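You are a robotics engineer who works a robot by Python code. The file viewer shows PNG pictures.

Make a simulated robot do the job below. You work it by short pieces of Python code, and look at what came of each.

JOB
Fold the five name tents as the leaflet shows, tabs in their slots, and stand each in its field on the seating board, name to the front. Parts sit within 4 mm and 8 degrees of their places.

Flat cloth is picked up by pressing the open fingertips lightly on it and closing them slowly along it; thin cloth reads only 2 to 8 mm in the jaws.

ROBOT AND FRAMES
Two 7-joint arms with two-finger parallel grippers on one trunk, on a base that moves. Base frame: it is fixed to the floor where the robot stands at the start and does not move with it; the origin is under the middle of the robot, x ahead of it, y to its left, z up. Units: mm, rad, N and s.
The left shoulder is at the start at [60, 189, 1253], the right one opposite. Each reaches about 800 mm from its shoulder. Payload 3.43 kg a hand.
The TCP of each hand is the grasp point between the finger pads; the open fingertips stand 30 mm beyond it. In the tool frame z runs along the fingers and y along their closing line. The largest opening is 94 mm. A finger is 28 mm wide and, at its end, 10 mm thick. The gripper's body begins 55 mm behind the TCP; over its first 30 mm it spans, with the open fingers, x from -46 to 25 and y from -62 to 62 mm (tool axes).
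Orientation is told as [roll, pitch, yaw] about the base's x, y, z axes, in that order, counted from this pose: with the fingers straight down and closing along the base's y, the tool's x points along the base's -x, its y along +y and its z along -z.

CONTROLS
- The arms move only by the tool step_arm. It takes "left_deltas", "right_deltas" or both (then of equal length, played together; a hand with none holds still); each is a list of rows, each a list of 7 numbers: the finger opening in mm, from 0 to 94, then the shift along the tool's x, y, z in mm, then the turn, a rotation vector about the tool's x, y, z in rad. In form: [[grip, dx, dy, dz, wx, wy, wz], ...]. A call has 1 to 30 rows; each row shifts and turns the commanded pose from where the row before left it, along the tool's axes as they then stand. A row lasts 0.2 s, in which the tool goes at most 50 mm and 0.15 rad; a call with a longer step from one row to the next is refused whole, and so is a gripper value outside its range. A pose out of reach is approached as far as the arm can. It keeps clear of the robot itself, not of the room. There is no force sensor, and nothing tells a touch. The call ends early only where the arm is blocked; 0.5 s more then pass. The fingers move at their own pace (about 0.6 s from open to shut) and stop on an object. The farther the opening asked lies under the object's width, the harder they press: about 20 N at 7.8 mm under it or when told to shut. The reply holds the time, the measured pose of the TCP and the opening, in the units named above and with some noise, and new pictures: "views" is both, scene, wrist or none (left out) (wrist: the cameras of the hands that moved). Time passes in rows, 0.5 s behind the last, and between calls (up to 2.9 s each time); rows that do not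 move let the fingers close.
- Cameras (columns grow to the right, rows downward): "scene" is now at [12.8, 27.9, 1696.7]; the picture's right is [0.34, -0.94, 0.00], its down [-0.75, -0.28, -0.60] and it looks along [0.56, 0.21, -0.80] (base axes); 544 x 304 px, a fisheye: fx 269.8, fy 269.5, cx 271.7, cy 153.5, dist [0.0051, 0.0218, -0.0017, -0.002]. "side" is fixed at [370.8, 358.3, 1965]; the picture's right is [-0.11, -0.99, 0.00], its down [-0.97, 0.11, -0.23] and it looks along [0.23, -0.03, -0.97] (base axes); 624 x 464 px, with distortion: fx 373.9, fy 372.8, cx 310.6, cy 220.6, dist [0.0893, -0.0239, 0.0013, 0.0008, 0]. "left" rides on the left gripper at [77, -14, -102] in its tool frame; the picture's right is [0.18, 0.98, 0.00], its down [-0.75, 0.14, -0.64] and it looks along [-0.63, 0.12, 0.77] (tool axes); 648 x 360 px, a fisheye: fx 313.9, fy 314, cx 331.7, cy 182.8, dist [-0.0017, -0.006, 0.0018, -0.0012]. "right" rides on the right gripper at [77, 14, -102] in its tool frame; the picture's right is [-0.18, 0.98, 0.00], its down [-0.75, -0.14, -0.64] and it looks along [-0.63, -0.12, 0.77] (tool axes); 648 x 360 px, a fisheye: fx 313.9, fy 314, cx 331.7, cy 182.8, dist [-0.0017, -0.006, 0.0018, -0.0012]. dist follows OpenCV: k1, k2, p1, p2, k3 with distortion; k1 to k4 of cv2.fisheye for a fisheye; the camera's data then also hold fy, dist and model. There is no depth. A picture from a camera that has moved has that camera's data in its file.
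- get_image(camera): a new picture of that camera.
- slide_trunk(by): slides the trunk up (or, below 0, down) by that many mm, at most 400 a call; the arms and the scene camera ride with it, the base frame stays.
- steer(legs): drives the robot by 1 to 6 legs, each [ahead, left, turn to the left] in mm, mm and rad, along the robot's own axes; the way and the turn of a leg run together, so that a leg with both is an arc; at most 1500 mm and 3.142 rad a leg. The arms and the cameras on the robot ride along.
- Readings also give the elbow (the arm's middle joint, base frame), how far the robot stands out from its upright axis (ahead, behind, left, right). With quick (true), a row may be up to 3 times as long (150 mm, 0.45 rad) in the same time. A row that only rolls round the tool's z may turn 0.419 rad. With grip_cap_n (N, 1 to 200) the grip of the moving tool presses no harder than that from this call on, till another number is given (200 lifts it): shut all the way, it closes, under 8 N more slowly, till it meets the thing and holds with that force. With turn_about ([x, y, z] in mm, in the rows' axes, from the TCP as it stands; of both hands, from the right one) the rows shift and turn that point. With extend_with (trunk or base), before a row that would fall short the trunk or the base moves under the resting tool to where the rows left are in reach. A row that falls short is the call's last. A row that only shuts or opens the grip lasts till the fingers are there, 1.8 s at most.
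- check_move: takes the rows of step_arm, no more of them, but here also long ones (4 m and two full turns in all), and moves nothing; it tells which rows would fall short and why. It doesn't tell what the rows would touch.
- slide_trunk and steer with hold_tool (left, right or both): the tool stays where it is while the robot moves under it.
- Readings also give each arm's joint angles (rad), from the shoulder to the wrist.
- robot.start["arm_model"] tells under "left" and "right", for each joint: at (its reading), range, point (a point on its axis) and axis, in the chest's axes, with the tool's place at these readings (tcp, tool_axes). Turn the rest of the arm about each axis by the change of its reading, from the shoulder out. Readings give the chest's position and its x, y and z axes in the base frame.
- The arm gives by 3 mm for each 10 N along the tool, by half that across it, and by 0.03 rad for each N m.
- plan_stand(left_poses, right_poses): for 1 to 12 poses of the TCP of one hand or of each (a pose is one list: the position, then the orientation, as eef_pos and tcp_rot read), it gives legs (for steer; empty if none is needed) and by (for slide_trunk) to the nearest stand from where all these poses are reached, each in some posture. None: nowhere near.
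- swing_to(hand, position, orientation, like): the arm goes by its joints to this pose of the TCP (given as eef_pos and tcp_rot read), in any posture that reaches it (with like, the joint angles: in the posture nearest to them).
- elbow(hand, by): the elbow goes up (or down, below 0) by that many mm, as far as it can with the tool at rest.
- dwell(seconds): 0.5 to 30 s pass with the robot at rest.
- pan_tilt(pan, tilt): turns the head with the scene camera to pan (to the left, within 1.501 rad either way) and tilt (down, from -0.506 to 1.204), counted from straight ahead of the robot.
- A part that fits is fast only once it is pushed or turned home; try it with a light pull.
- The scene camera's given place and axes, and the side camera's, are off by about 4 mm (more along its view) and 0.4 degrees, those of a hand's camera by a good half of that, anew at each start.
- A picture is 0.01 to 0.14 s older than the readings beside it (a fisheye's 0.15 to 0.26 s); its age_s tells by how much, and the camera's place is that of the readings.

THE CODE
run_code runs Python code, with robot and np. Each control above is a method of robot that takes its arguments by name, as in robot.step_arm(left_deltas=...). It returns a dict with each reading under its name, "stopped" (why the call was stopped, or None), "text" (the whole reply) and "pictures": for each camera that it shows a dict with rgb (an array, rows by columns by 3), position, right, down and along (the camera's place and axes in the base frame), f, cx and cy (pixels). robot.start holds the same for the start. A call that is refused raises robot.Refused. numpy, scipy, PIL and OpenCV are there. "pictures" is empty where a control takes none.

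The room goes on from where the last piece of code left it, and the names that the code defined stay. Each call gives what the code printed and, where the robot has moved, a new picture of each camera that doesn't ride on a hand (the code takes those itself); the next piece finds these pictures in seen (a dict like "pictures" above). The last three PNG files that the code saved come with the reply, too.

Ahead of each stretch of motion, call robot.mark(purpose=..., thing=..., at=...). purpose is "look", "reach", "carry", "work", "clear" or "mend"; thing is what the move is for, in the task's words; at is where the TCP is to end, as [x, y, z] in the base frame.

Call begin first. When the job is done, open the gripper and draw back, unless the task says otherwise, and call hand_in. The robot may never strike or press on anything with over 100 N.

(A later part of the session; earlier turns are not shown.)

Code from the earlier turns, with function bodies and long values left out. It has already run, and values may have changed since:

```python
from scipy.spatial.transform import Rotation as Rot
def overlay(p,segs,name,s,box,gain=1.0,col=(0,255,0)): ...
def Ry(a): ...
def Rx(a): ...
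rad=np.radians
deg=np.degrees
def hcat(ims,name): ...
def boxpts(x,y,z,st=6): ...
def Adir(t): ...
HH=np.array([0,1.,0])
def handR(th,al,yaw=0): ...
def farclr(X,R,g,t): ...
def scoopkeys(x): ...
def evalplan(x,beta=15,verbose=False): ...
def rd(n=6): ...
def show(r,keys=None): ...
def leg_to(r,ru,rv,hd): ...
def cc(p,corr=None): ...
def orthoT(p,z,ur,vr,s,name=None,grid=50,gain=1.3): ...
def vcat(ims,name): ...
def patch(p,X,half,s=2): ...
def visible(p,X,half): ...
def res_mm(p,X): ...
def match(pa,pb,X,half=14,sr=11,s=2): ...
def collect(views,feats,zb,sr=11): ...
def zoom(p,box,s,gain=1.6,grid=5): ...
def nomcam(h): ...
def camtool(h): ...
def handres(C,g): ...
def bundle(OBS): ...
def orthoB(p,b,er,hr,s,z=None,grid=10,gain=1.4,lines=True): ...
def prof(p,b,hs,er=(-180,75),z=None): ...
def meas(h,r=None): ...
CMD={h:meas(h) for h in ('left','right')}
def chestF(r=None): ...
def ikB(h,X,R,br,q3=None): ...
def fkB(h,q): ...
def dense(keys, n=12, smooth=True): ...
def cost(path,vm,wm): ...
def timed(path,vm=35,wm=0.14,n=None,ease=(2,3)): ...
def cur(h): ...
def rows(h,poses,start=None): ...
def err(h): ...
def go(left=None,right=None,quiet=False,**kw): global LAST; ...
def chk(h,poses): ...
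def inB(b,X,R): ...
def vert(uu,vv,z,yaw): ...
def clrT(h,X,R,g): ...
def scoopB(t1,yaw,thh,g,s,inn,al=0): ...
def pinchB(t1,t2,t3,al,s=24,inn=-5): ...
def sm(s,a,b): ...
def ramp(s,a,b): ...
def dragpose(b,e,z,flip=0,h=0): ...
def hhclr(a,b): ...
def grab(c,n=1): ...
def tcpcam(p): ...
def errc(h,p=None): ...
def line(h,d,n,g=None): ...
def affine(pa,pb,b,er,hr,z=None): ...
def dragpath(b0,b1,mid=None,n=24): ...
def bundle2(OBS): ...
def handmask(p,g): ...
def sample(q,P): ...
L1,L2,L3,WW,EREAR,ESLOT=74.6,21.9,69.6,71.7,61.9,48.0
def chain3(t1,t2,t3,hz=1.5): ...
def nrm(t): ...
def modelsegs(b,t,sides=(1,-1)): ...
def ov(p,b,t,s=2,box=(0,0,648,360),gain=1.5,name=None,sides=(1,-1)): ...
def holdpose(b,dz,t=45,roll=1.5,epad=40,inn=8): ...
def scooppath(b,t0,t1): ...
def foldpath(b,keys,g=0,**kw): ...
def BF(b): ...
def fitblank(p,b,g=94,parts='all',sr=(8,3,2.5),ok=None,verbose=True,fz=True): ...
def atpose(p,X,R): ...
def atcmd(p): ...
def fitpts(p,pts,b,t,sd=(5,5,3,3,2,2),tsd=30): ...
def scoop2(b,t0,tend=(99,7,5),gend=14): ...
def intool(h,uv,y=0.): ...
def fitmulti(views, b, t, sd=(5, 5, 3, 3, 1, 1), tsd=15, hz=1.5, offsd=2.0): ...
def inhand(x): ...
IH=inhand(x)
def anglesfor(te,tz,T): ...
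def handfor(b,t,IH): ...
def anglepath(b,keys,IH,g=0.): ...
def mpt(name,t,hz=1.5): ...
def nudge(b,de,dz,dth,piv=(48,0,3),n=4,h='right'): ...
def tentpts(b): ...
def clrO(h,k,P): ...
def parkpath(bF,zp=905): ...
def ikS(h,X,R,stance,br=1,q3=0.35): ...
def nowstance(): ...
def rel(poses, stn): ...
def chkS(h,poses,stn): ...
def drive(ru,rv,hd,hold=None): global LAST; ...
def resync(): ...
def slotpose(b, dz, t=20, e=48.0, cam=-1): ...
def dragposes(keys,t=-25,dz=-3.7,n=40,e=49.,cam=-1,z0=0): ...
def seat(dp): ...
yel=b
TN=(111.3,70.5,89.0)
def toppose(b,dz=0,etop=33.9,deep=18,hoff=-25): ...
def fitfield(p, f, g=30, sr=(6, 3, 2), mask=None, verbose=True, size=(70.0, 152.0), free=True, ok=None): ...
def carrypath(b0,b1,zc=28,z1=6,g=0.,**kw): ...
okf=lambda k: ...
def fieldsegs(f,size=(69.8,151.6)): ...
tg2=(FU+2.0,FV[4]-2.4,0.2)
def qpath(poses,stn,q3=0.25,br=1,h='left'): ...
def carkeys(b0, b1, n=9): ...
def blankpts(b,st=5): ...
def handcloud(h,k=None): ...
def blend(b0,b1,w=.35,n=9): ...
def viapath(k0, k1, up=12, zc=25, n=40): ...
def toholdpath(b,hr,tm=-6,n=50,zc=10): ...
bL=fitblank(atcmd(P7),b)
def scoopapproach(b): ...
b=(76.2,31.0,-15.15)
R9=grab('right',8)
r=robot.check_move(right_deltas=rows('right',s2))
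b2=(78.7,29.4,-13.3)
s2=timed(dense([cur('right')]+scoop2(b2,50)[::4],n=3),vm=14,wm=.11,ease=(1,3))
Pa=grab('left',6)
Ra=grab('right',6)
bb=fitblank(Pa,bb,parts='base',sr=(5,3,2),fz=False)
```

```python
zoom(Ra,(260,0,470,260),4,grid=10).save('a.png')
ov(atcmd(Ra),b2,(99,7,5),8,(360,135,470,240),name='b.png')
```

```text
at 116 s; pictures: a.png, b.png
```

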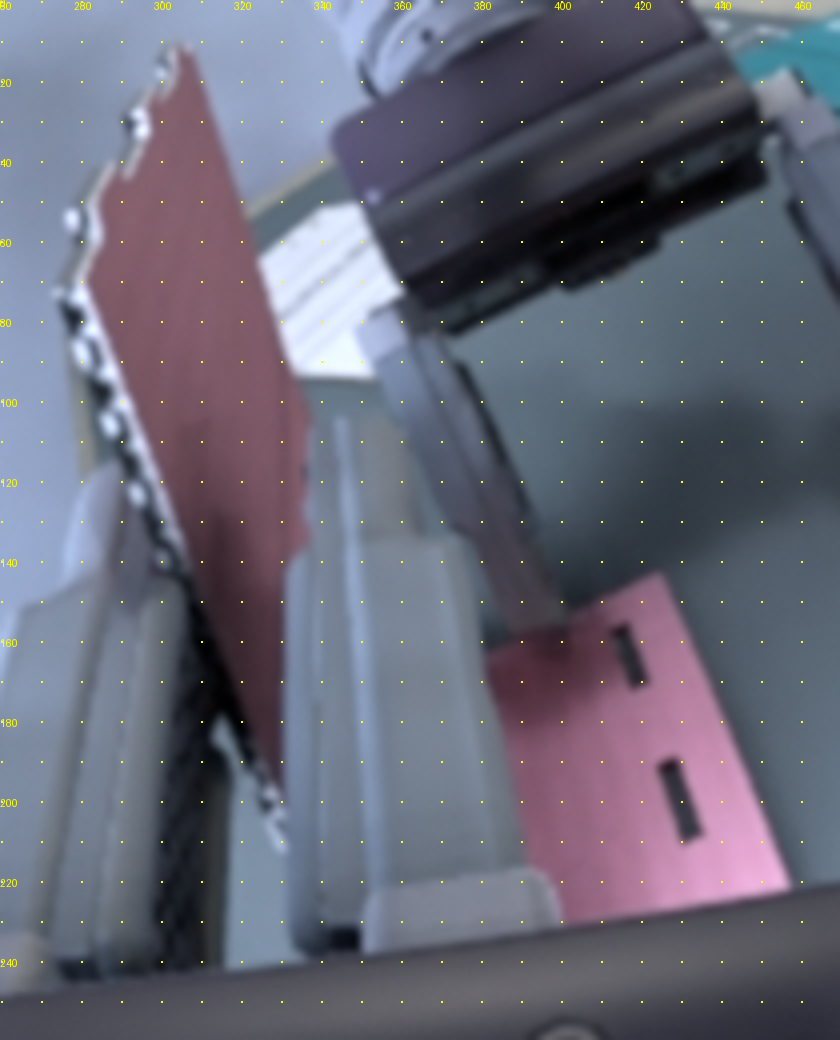

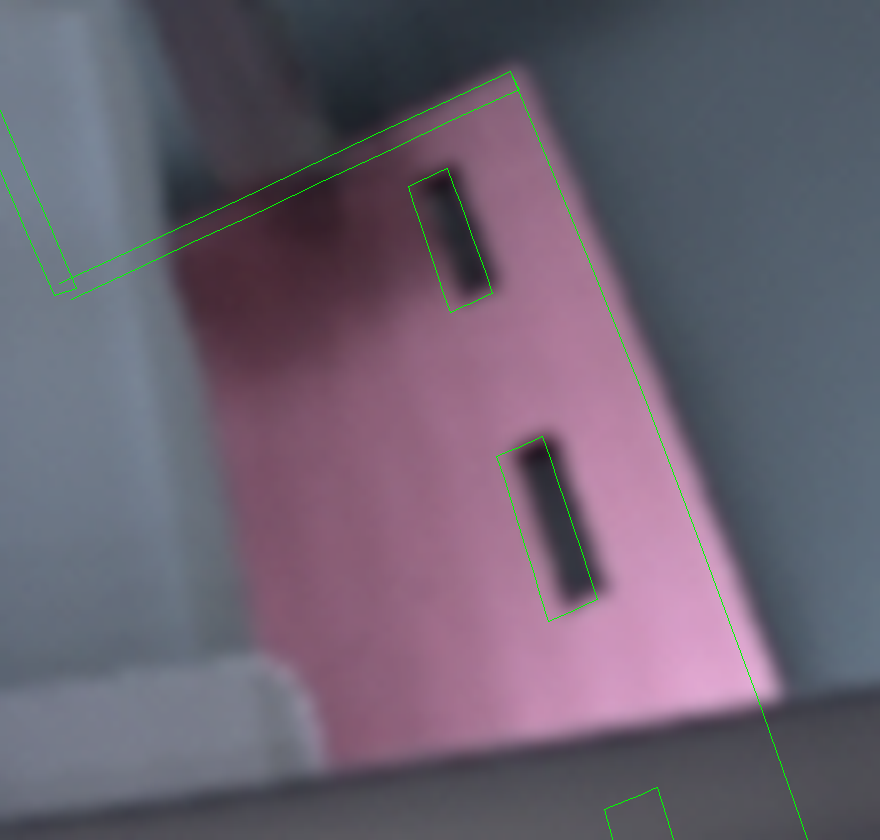

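```python
vR={('rear',1):(424.7,142.3),('slot',47.7):(417,163.3),('slot',0):(429.6,199.3),('sh',-1):(281,71),('sh',1):(307,11)}
x=fitpts(atcmd(Ra),vR,(79,28.5,-12.85,0),(99,7,5),sd=(3,3,.4,1,.5,.3),tsd=4)
print(errc('right',Ra))
```

```text
b [ 80.37  27.92 -12.84   1.02] roll,pitch [-0.01  0.01] t [97.73  4.57  2.88] res 0.4
(array([ 0.63, -1.29,  0.08]), array([ 0.13, -0.02,  0.12]), array([0., 0., 0.]))
at 116 s; pictures: none, as the robot has not moved
```

```python
b3=(80.2,27.9,-12.85,0.5)
k=inB(b3,*pinchB(100,6,3,0))
robot.mark(purpose='work',thing='fold the top of the CHAIR tent over',at=[float(x) for x in inB(b3,*pinchB(106,74,10,0,s=22))[0]])
go(right=[k+(7.,),k+(0.,)])
Rb_=grab('right',6); Pb=grab('left',6)
hcat([ov(atcmd(Rb_),b3,(100,6,3),3,(230,0,480,270)),ov(Pb,bb,(100,6,3),3,(340,0,648,270))],'a.png')
fp=timed(foldpath(b3[:3]+(1.5,),[(100,6,3,0),(108,30,6,0),(106,74,10,0)],s=22),vm=12,wm=.1); print(len(fp)); 
print(np.array([deg(ikB('right',X,R,-1)) for X,R,g in fp]).round()[::3])
```

```text
right at [ 89.7  -53.27 879.1 ] err [ 0.43 -0.43 -0.31] [0.06 0.23 0.13] w 2.3 q [  15.   66.   34.   51. -112. -102. -134.] t 117.0
17
[[  15.   67.   34.   50. -111. -102. -132.]
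 [  14.   70.   34.   42. -110. -103. -113.]
 [  13.   75.   34.   34. -108. -104.  -92.]
 [  13.   79.   34.   27. -108. -104.  -72.]
 [  13.   83.   34.   21. -107. -105.  -53.]
 [  13.   85.   34.   18. -107. -105.  -40.]]
at 117 s; pictures: scene, side, a.png
```

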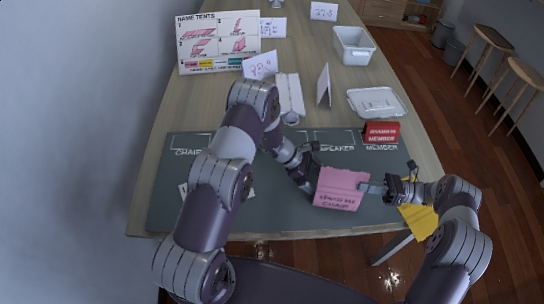

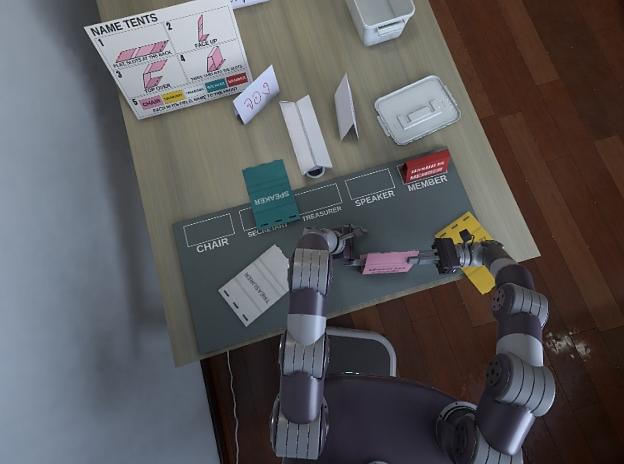

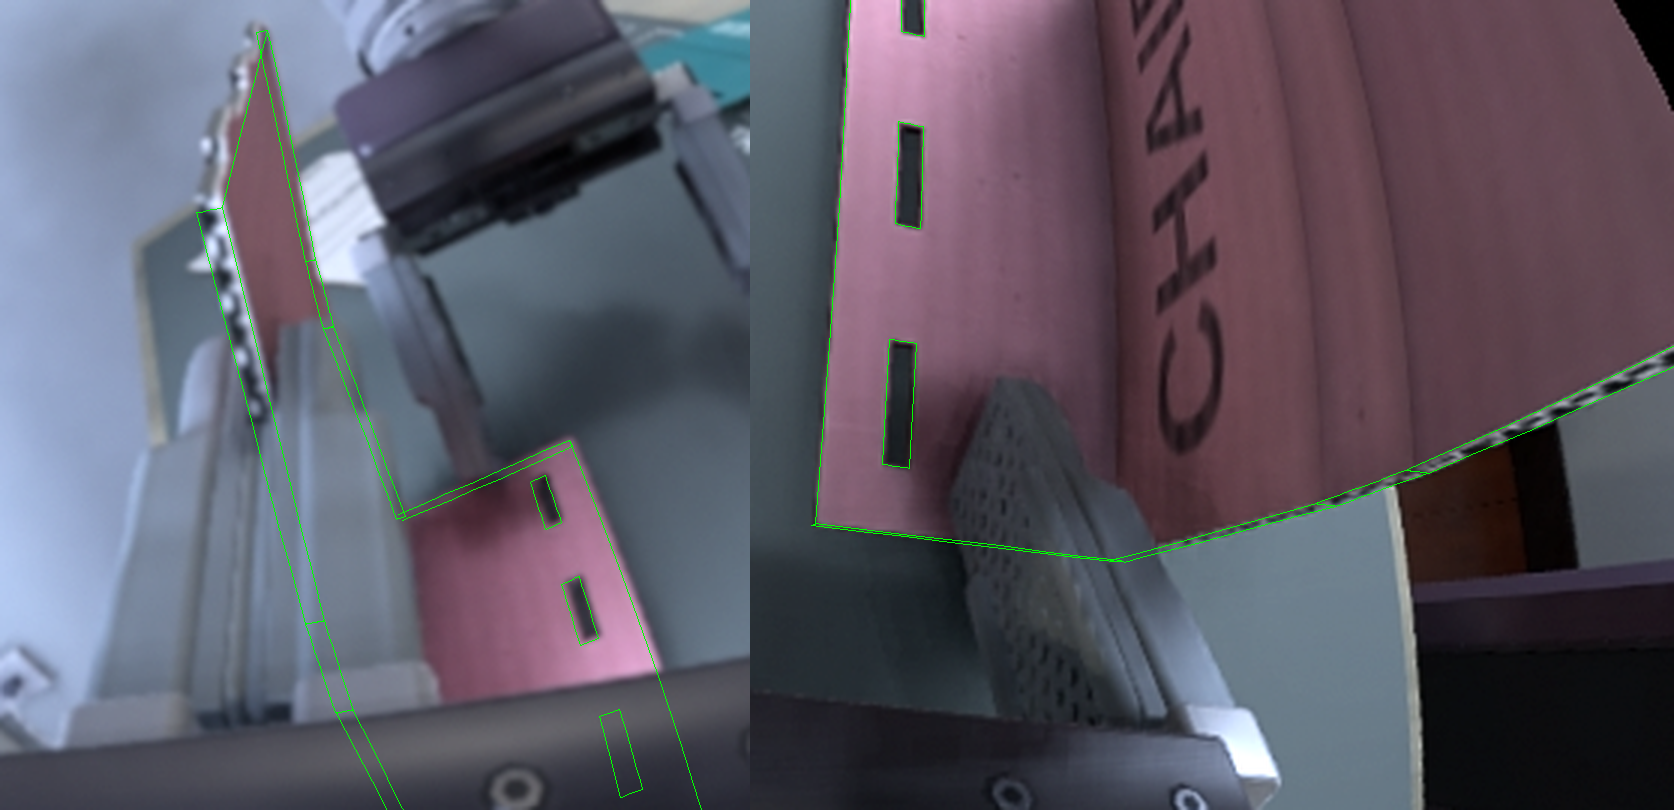

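```python
b4=b3[:3]+(1.0,)
fp=timed(foldpath(b4,[(100,6,3,0),(108,30,6,0),(106,74,10,0)],s=23),vm=12,wm=.1)
go(right=fp)
Rb_=grab('right',6); Pb=grab('left',6)
hcat([ov(atcmd(Rb_),b3,(106,74,10),2.6,(200,0,520,300)),ov(Pb,bb,(106,74,10),2.6,(300,0,648,300))],'a.png')
```

```text
right at [127.44 -62.6  832.1 ] err [ 0.81 -1.24  1.68] [-0.05 -0.02  0.12] w 2.3 q [  13.   89.   13.   42. -109. -103.  -46.] t 120.9
at 121 s; pictures: scene, side, a.png
```

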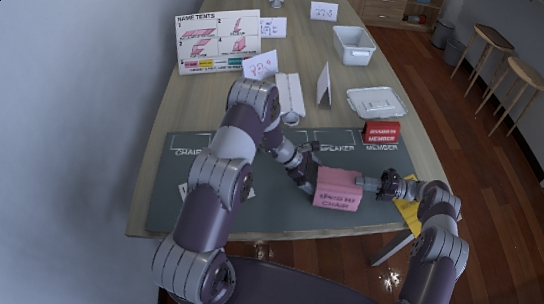

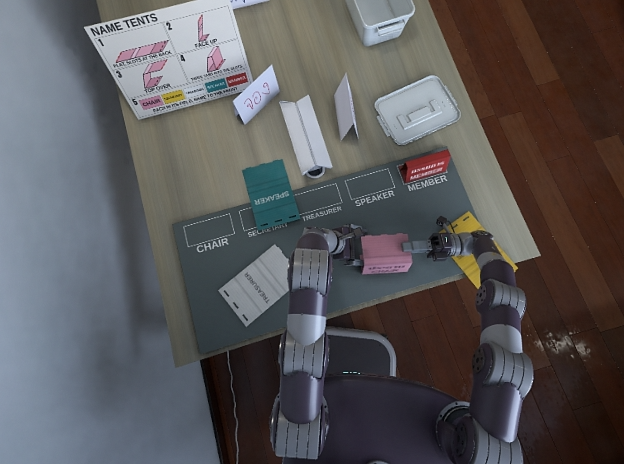

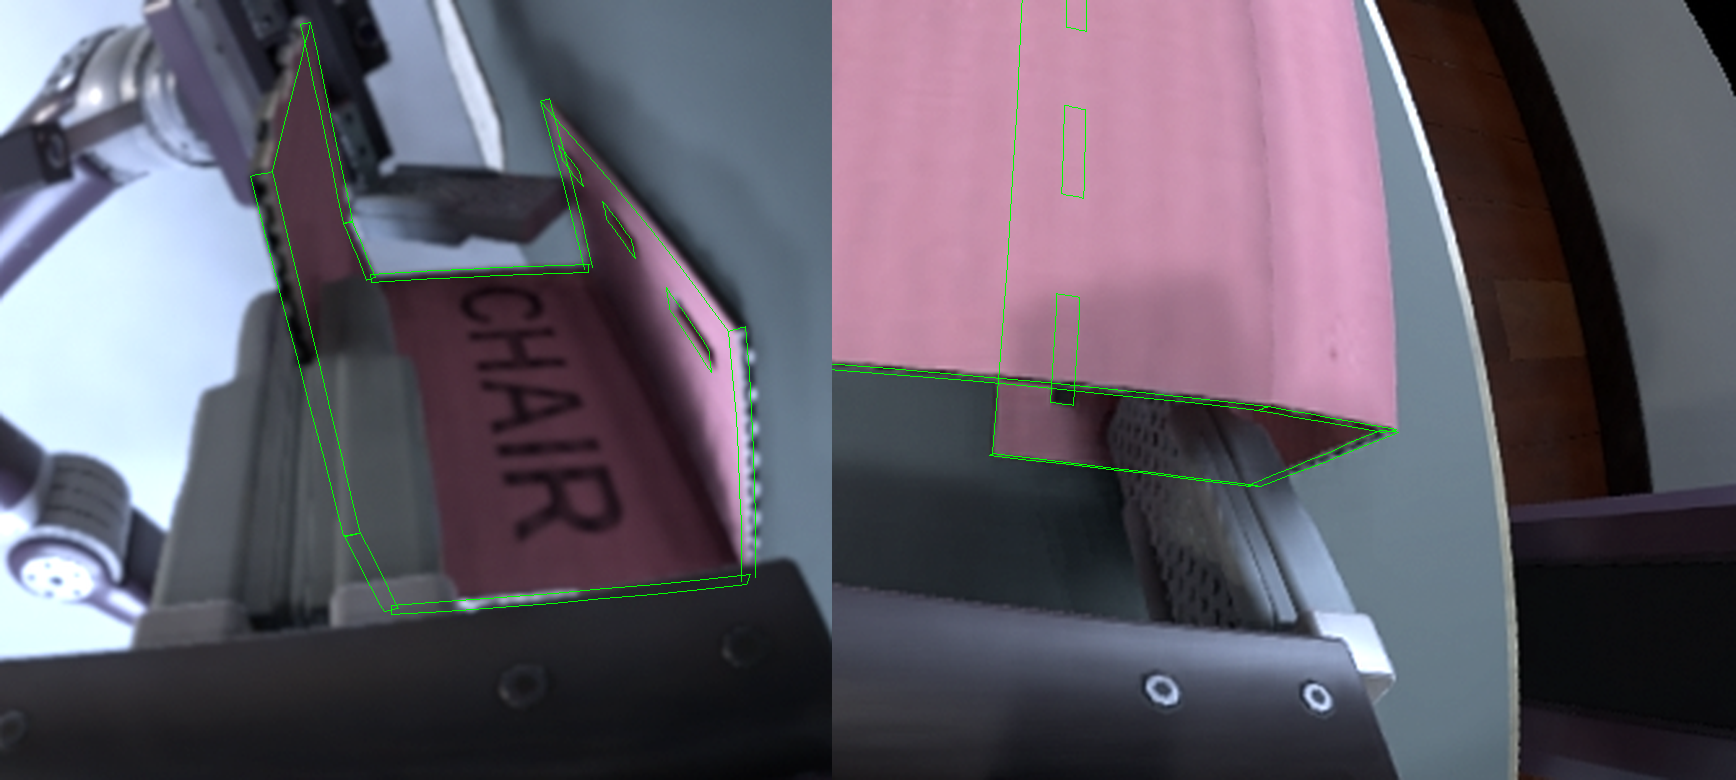

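```python
def swivel(b,s0=23,s1=21,t=(106,74,10)):
    return [inB(b,*pinchB(*t,35*f,s=s0+(s1-s0)*f))+(6.5,) for f in np.linspace(0,1,20)]
sw=swivel(b4); X,R,g=cur('right')
pp=[(X,R,6.5)]+timed(sw,wm=.11,ease=(1,1)); pp+=[pp[-1][:2]+(0.,)]
robot.mark(purpose='work',thing='fold the back of the CHAIR tent down to the slots',at=[float(x) for x in handfor(b4,TN,IH)[0]])
go(right=pp)
Rb_=grab('right',8); Pb=grab('left',8)
ov(atcmd(Rb_),b3,(106,74,10),2.6,(200,0,520,300),name='c.png')
zoom(Rb_,(200,0,520,300),4,grid=10).save('a.png')
zoom(Pb,(200,60,560,220),4,gain=1.1,grid=10).save('b.png')
```

```text
right at [125.36 -61.71 830.4 ] err [ 0.66 -0.79 -0.36] [0.01 0.01 0.06] w 7.4 q [ 15.  62.  36.  73. -81. -83. -72.] t 128.2
at 128 s; pictures: scene, side, c.png, a.png, b.png
```

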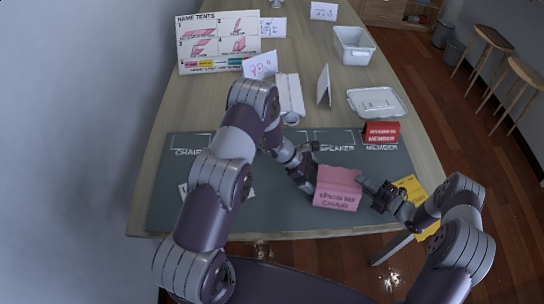

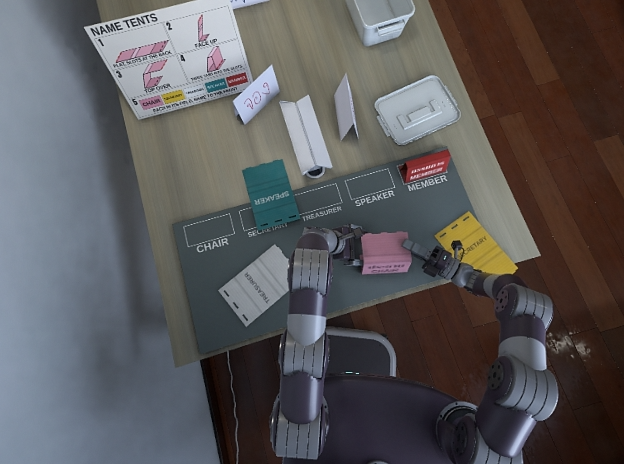

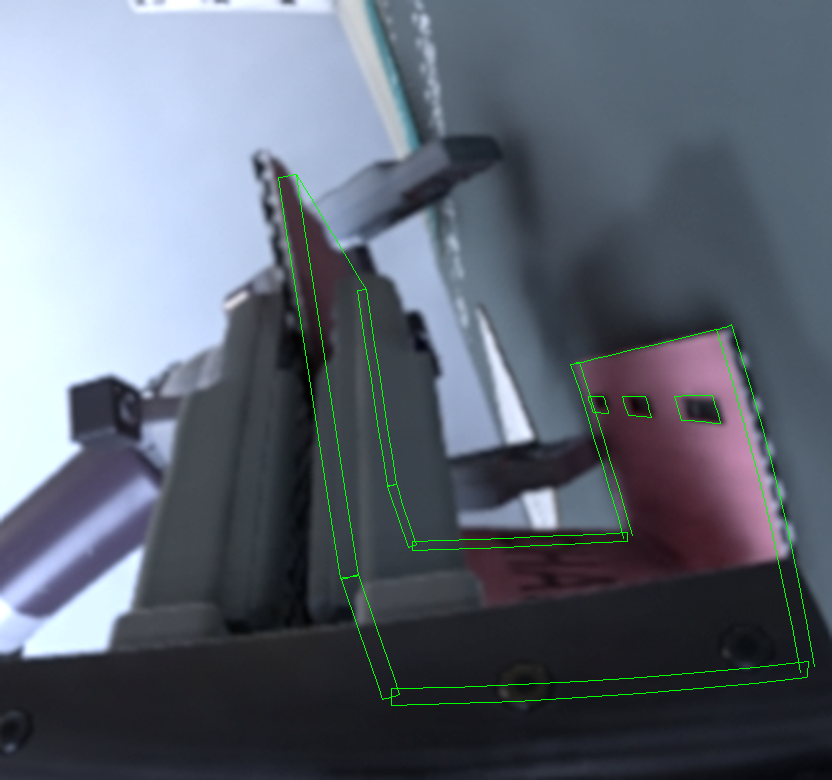

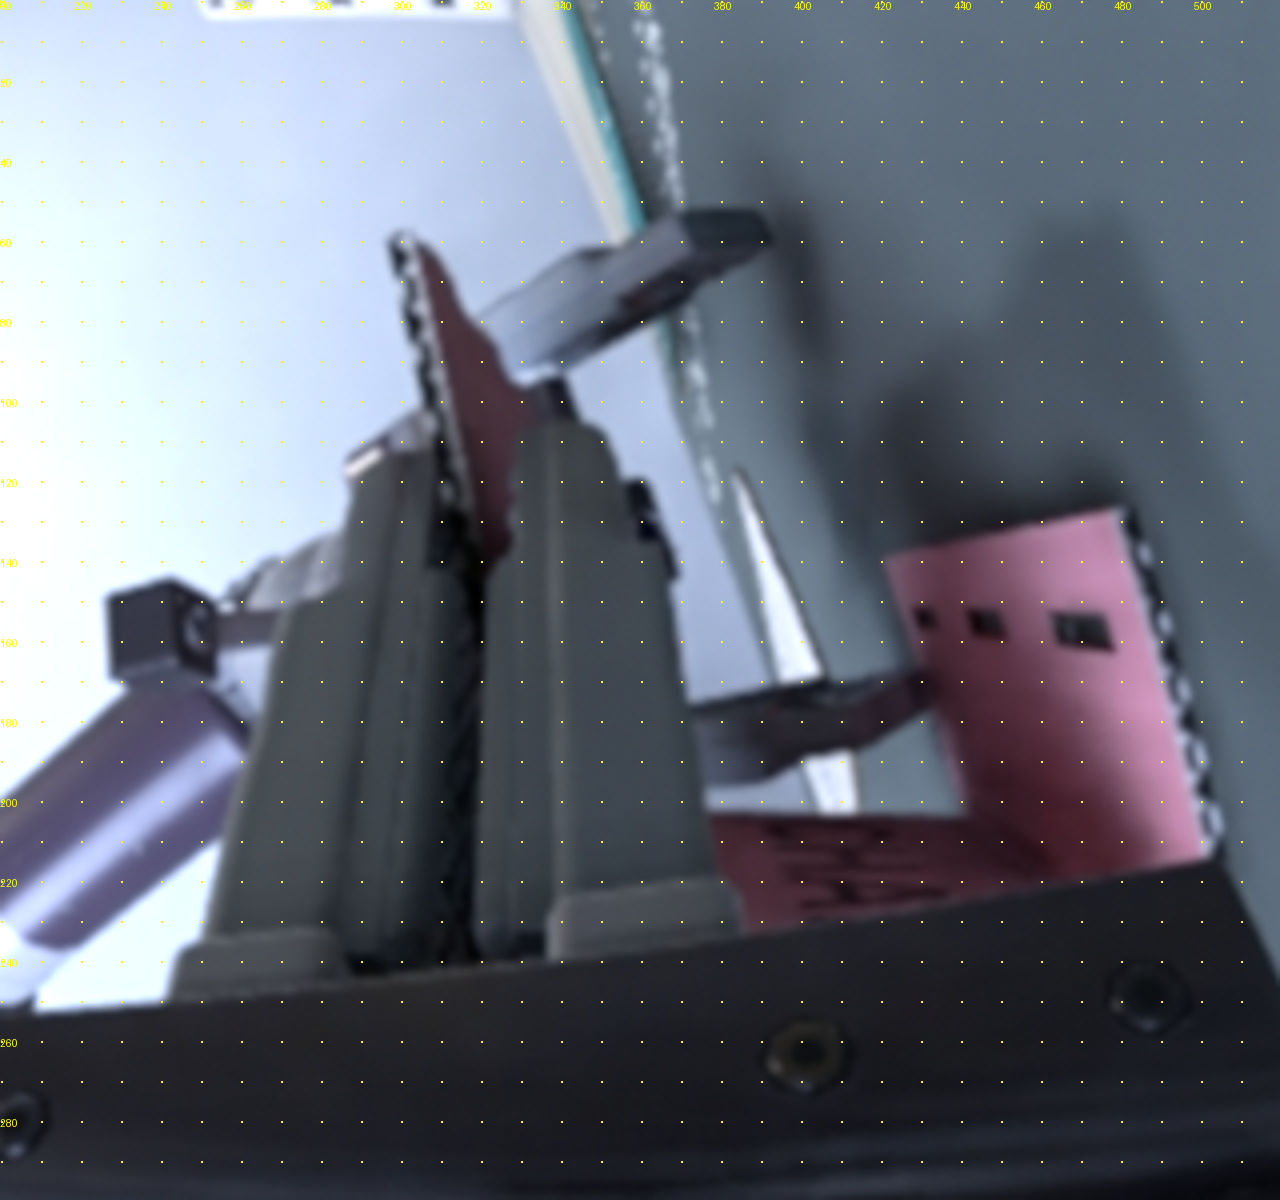

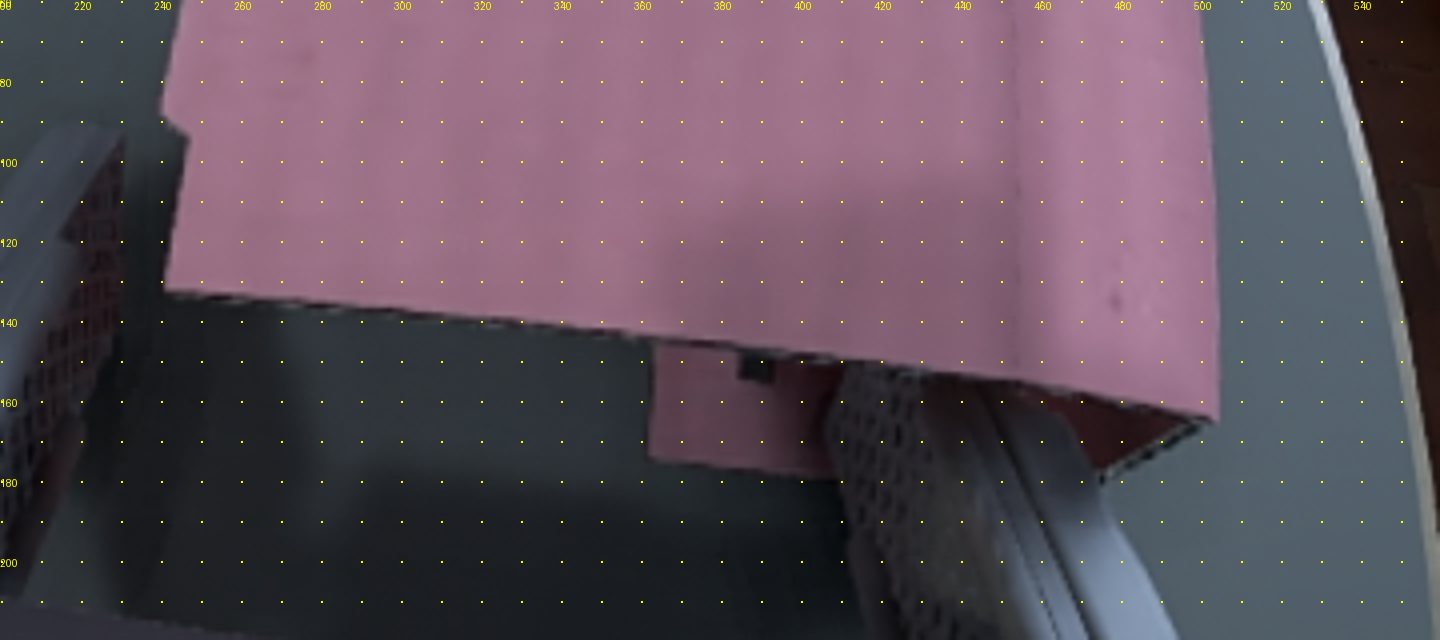

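```python
vR={('rear',1):(421,138.3),('rear',-1):(478,126.3),('slot',47.7):(430,154),('slot',0):(446,155),('slot',-47.7):(470,157),('h1',1):(441.5,203),('sho',-1):(296.5,61),('sh',-1):(303,60)}
vL={('rear',1):(361.7,173.7),('h2o',1):(504,164.5),('h3o',1):(453.5,154.5),('sho',1):(240.5,131.7)}
x=fitmulti([(atcmd(Rb_),vR),(Pb,vL)],b3,(108,72,6),sd=(3,3,1.5,2,1,.5))
IHred=IH; IHp=inhand(x); print(IHred[0])
```

```text
b [ 80.55  29.24 -13.31  -1.39] roll,pitch [-0.15 -0.16] t [110.33  63.74  12.23] off [-0.9  -1.26  2.59 -0.07  0.4   0.19]
[-0.1  0.6 -0.1  1.   2.1  0.3  0.6  0.1 -0.3 -0.6 -1.2 -0.2 -0.2  0.1 -0.1 -1.  -0.5 -0.6  1.3 -0.1  0.8  0.4 -1.6  0.2  0.3  0.4 -0.1 -0.5  0.4  0. ]
s,inn,n [16.13 -5.88 -0.01] tilt [-0.01  3.69  0.46]
[18.84 -3.39 -0.45]
at 128 s; pictures: none, as the robot has not moved
```

```python
bR=tuple(x[:4]); tnow=x[6:9]
def panelpts(b,t,i,st=2.):
    O,Rb=BF(b); c=chain3(*t); T=np.cumsum(t); L=(L1,L2,L3)[i]
    P=boxpts((0,L),(-WW,WW),(-1.5,1.5),st); return (c[i]+P[:,:1]*Adir(T[i])+P[:,1:2]*HH+P[:,2:]*nrm(T[i]))@Rb.T+O
ta=anglesfor(48,7.5,264); print(ta)
ap,ts=anglepath(bR,[tnow,(105,65,50),ta],IHp)
for t in (ta,TN): 
    k=handfor(bR,t,IHp)+(7.4,); print('top',clrO('right',k,panelpts(bR,t,1,1.)).round(1),'face',clrO('right',k,panelpts(bR,t,0)).round(1),'table',round(clrT('right',*k),1),'yel',round(clrO('right',k,blankpts(yel))), 'red',round(clrO('right',k,tentpts(tg2))))
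print('left hand to panel',min(clrO('left',cur('left'),panelpts(bR,t,2)) for t in ts).round(1))
pp=timed(ap,vm=10,wm=.1); print(len(pp)); print(robot.check_move(right_deltas=rows('right',pp))['text'])
```

```text
[104.79  67.1   92.11]
top 0.7 face 3.7 table 27.2 yel 28 red 205
top 0.8 face 4.0 table 20.3 yel 24 red 194
left hand to panel 6.4
17
every row is in reach
at 128 s; pictures: scene, side
```

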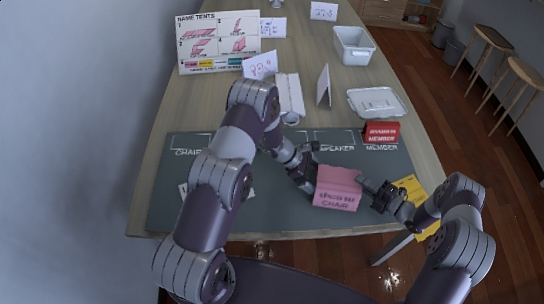

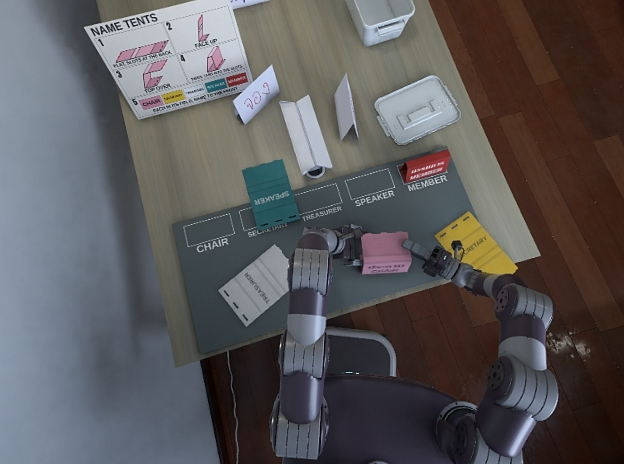

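```python
tb=anglesfor(57,8.5,256.5); print(tb)
ap,ts=anglepath(bR,[tnow,(105,65,50),tb],IHp)
go(right=timed(ap,vm=10,wm=.1))
Rb_=grab('right',8); Pb=grab('left',8)
hcat([ov(atcmd(Rb_),bR,tb,3,(230,0,520,270)),ov(Pb,bb,tb,3,(300,0,560,270))],'a.png')
zoom(Rb_,(250,0,450,160),6,grid=10).save('b.png')
```

```text
[104.76  68.59  83.15]
right at [105.98 -57.66 818.8 ] err [-0.04 -1.16 -0.5 ] [-0.21 -0.38 -0.12] w 6.4 q [  11.   61.   18.   78. -116.  -64.   13.] t 132.5
at 133 s; pictures: scene, side, a.png, b.png
```

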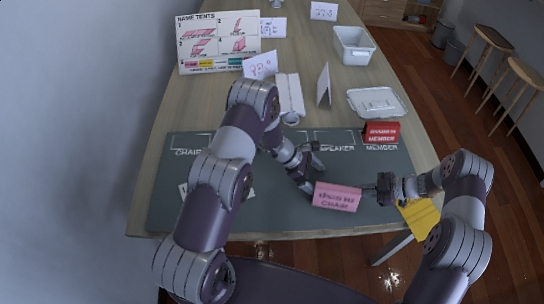

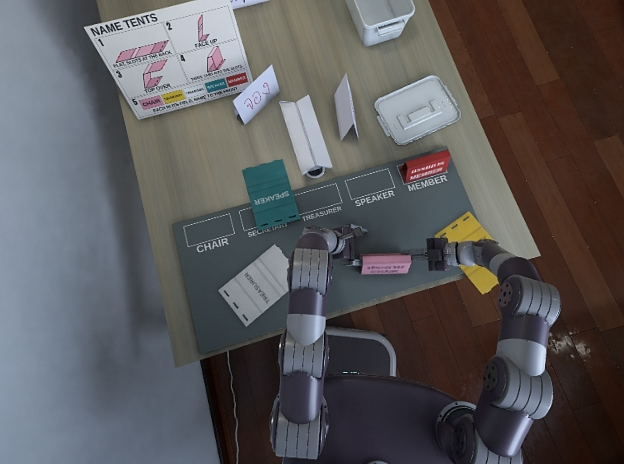

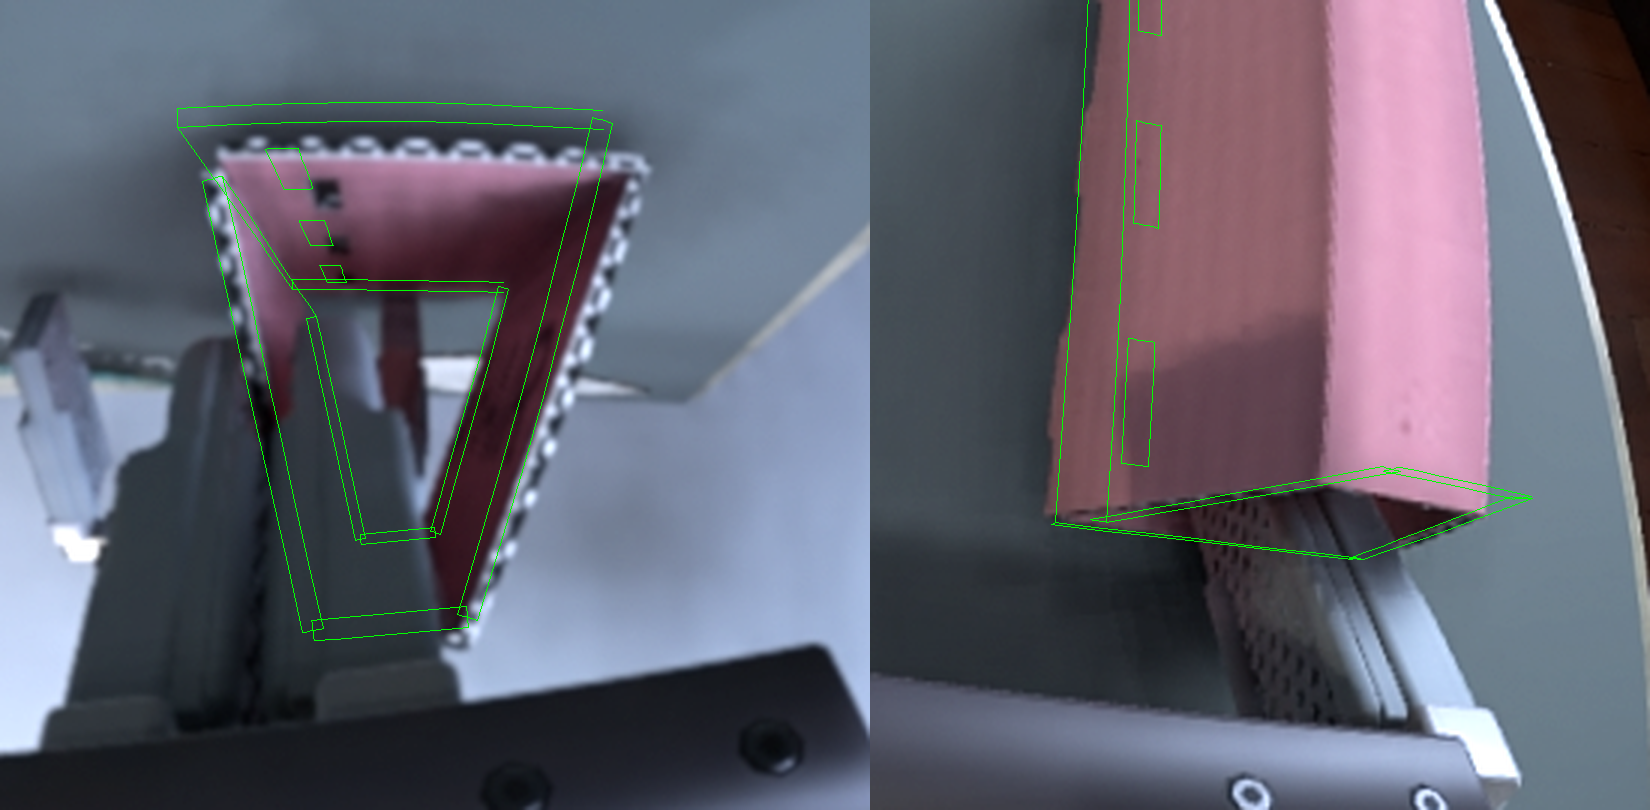

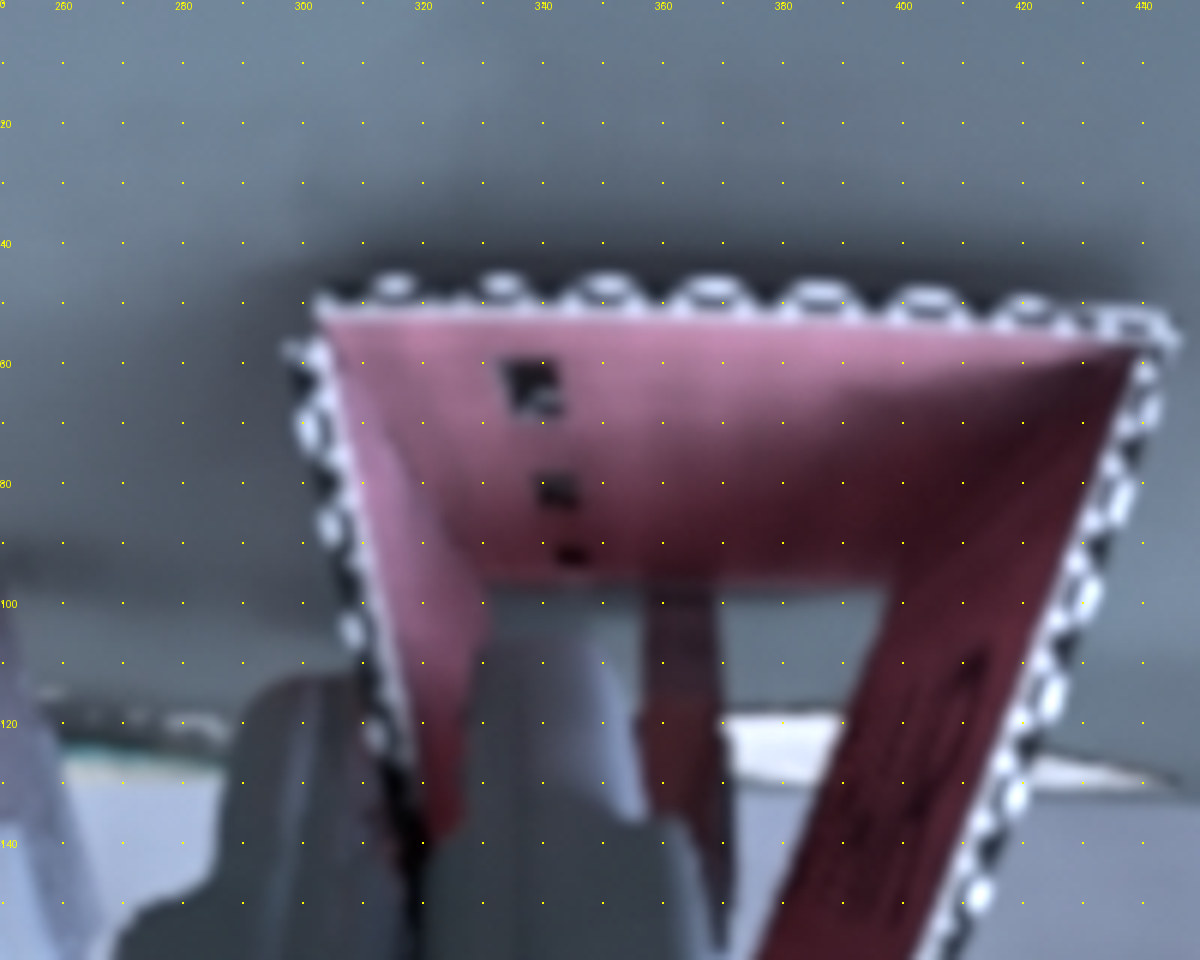

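```python
hcat([zoom(Pb,(340,130,530,200),5,gain=1.5,grid=10),zoom(Rb_,(340,170,410,240),6,gain=2,grid=10)],'a.png')
vR={('rear',-1):(303,53.3),('h1',-1):(439,57.5),('h1',1):(397.7,96.7),('slot',-47.7):(338,64),('slot',0):(342.3,81.3),('slot',47.7):(345,92),('sh',-1):(304,57),('sho',-1):(296.5,57)}
vL={('sho',1):(358.3,171.7),('h3o',1):(451.7,162.3),('h2o',1):(505.7,171.7)}
x=fitmulti([(atcmd(Rb_),vR),(Pb,vL)],bR,tb,sd=(5,5,4,4,4,1))
def BF2(x): O,Rb=BF(x[:4]); return O,Rb@Rx(rad(x[4]))@Ry(rad(x[5]))
def inhand2(x):
    O,Rb=BF2(x); T=x[6:9].sum(); c=chain3(*x[6:9]); X,R=CMD['right']; Xb=Rb.T@(X-O); Rr=Rb.T@R
    F=np.c_[Adir(T),HH,nrm(T)]; loc=F.T@(Xb-c[2]+HH*WW); Rl=F.T@Rr
    print('s,inn,n',loc,'tilt',deg(Rot.from_matrix((F@Rl)@handR(T,35).T).as_rotvec()),'tab',c[3],'T',T); return loc,Rl
IH2=inhand2(x)
```

```text
b [ 76.82  32.77 -14.83   0.75] roll,pitch [-2.34 -0.1 ] t [110.01  74.77  71.53] off [ 0.44 -3.46 -0.57  0.42 -0.92  0.18]
[-0.  -0.4  0.3 -1.8  0.1  0.4  0.   1.1 -0.  -0.  -0.1 -0.3 -0.8 -0.5  0.5  2.1  0.2 -1.7 -0.3  0.8 -1.8  0.4  0.6 -0.2 -3.6 -0.4  1.1  0.8]
s,inn,n [15.26 -9.44 -0.21] tilt [2.72 3.96 1.76] tab [63.83  0.    2.15] T 256.30316093735865
at 133 s; pictures: a.png
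```

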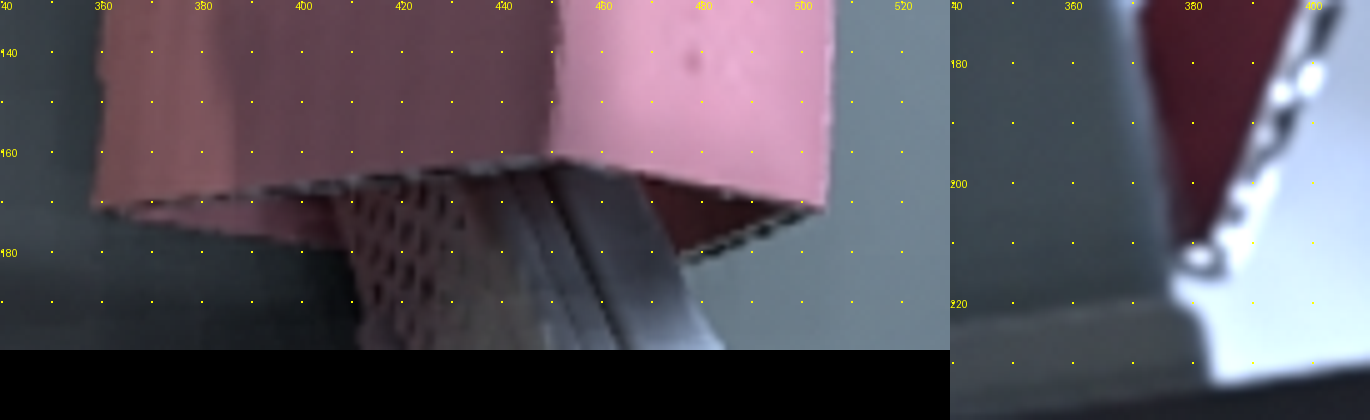

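```python
IHm=(np.array([15.5,-6.6,-0.1]),IHp[1]); bM=(78.3,29.6,-13.7,-1.4)
k1=handfor(bM,(102,74,72),IHm); O,Rb=BF(bM); X,R,g=cur('right')
print('shift',Rb.T@(k1[0]-X),'turn',deg(Rot.from_matrix(k1[1]@R.T).as_rotvec()@Rb))
k2=handfor(bM,(99.5,80,79.5),IHm); print('shift',Rb.T@(k2[0]-k1[0]),'turn',deg(Rot.from_matrix(k2[1]@k1[1].T).as_rotvec()@Rb))
robot.mark(purpose='work',thing='bring the tabs of the CHAIR tent over its slots',at=[float(x) for x in k2[0]])
go(right=timed(dense([cur('right'),k1+(0.,)]),vm=4,wm=.05,ease=(1,1)))
Rb_=grab('right',8); Pb=grab('left',8)
hcat([ov(atcmd(Rb_),bM,(102,74,72),3,(230,0,520,270)),ov(Pb,bb,(102,74,72),3,(300,0,560,270))],'a.png')
zoom(Rb_,(250,0,450,160),6,grid=10).save('b.png')
```

```text
shift [-4.07 -1.21  1.16] turn [ 0.03 -8.5  -0.39]
shift [-5.99  0.   -1.59] turn [-0. 11. -0.]
right at [101.4  -57.13 821.3 ] err [-0.38 -0.42  0.84] [ 0.12 -0.13  0.19] w 5.9 q [  12.   58.   21.   81. -110.  -63.    0.] t 133.8
at 134 s; pictures: scene, side, a.png, b.png
```

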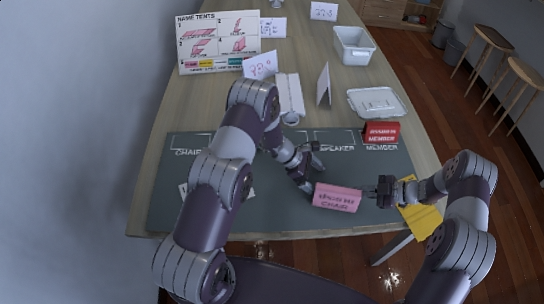

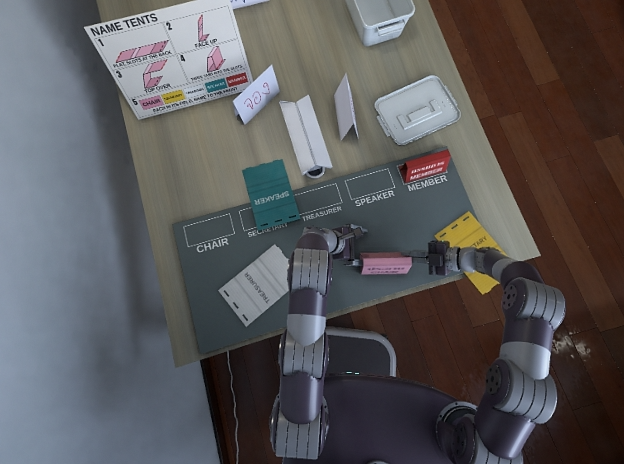

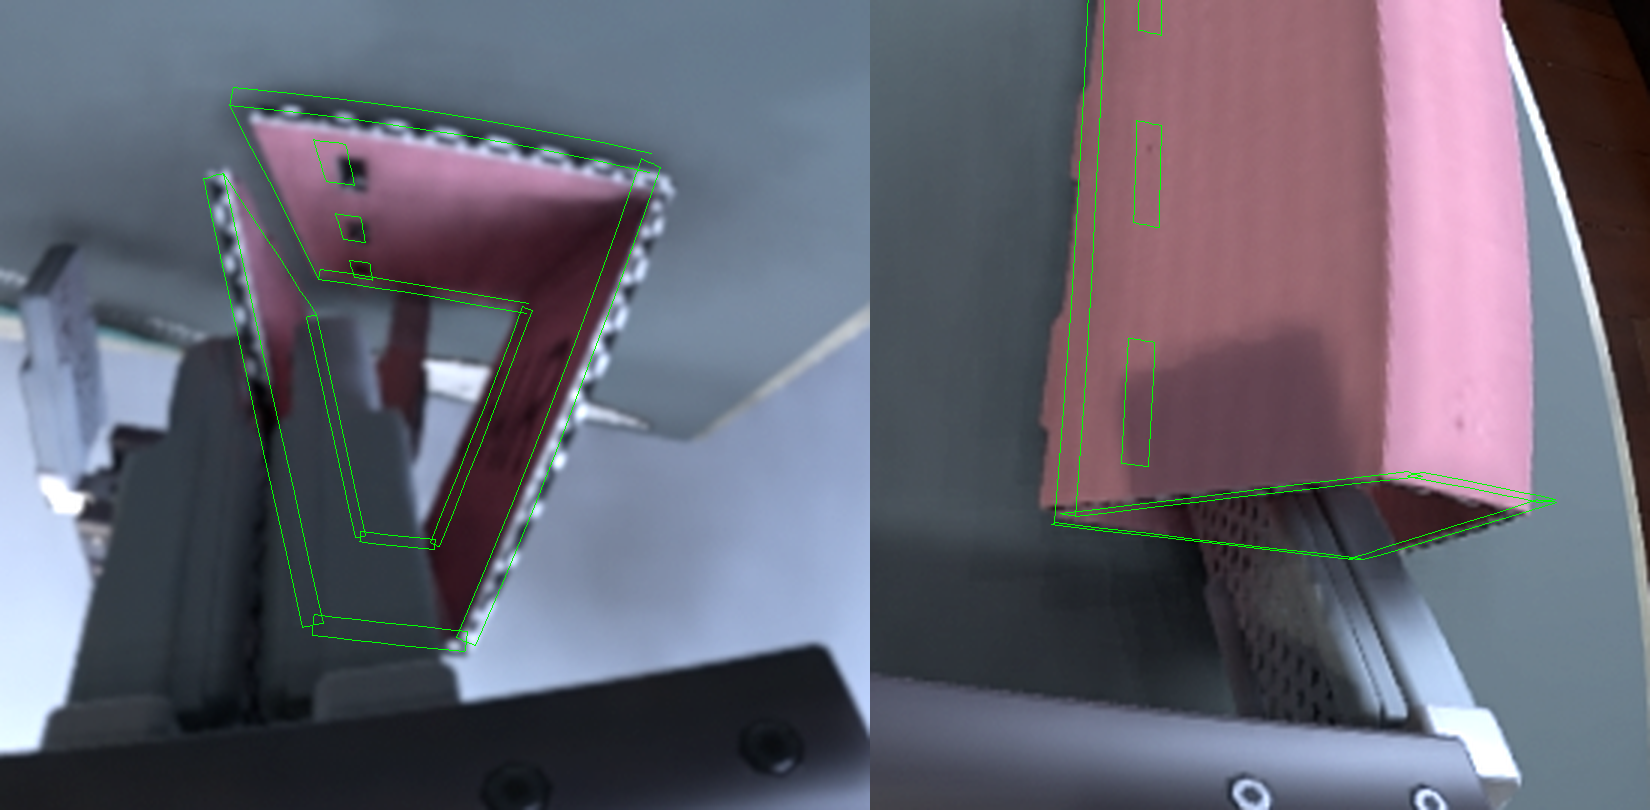

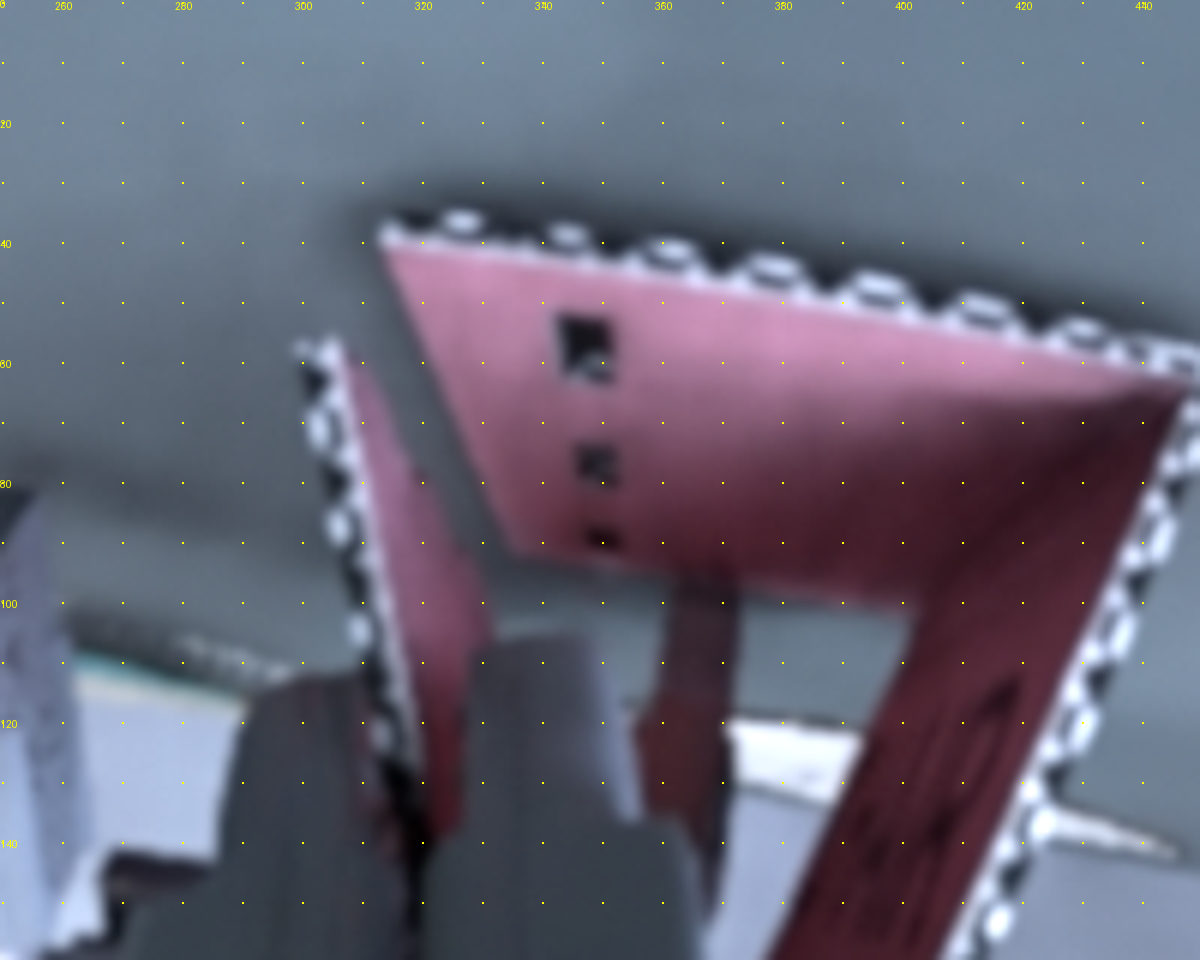

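```python
vR={('rear',-1):(313.5,40.7),('rear',1):(335,91.7),('h1',-1):(446.5,64.5),('h1',1):(402,102.3),('slot',-47.7):(347,57.7),('slot',0):(349,77),('slot',47.7):(350,89.3),('sh',-1):(306,56.5),('sho',-1):(298.5,57.3)}
vL={('sho',1):(356.7,169),('h3o',1):(471,159.3)}
x=fitmulti([(atcmd(Rb_),vR),(Pb,vL)],bM,(103,75,70),sd=(5,5,4,4,4,1))
IH2=inhand2(x)
def ov2(p,x,s,box,gain=1.5,name=None):
    O,Rb=BF(x[:4]); O2,R2=BF2(x); return overlay(cc(p),[(sg-O)@Rb@R2.T+O for sg in modelsegs(tuple(x[:4]),x[6:9])],name,s,box,gain)
ov2(atcmd(Rb_),x,4.5,(270,10,470,240),name='a.png',gain=2)
```

```text
b [ 77.9   33.03 -15.43  -1.03] roll,pitch [-1.27  0.18] t [104.31  77.68  65.8 ] off [-1.09 -3.15  2.25  0.57 -0.2   0.05]
[ 0.  -0.4  0.4 -0.5  0.8 -0.8 -0.2  0.8 -0.8  1.1 -0.4  0.3  0.3 -0.1 -0.6 -0.5  0.7  0.8 -0.5 -1.6  1.1  1.1 -0.4  0.1  0.1 -0.1 -0.2  0.2]
s,inn,n [14.79 -9.79 -0.86] tilt [1.6  3.7  2.01] tab [66.63  0.    8.58] T 247.79893019645465
at 134 s; pictures: a.png
```

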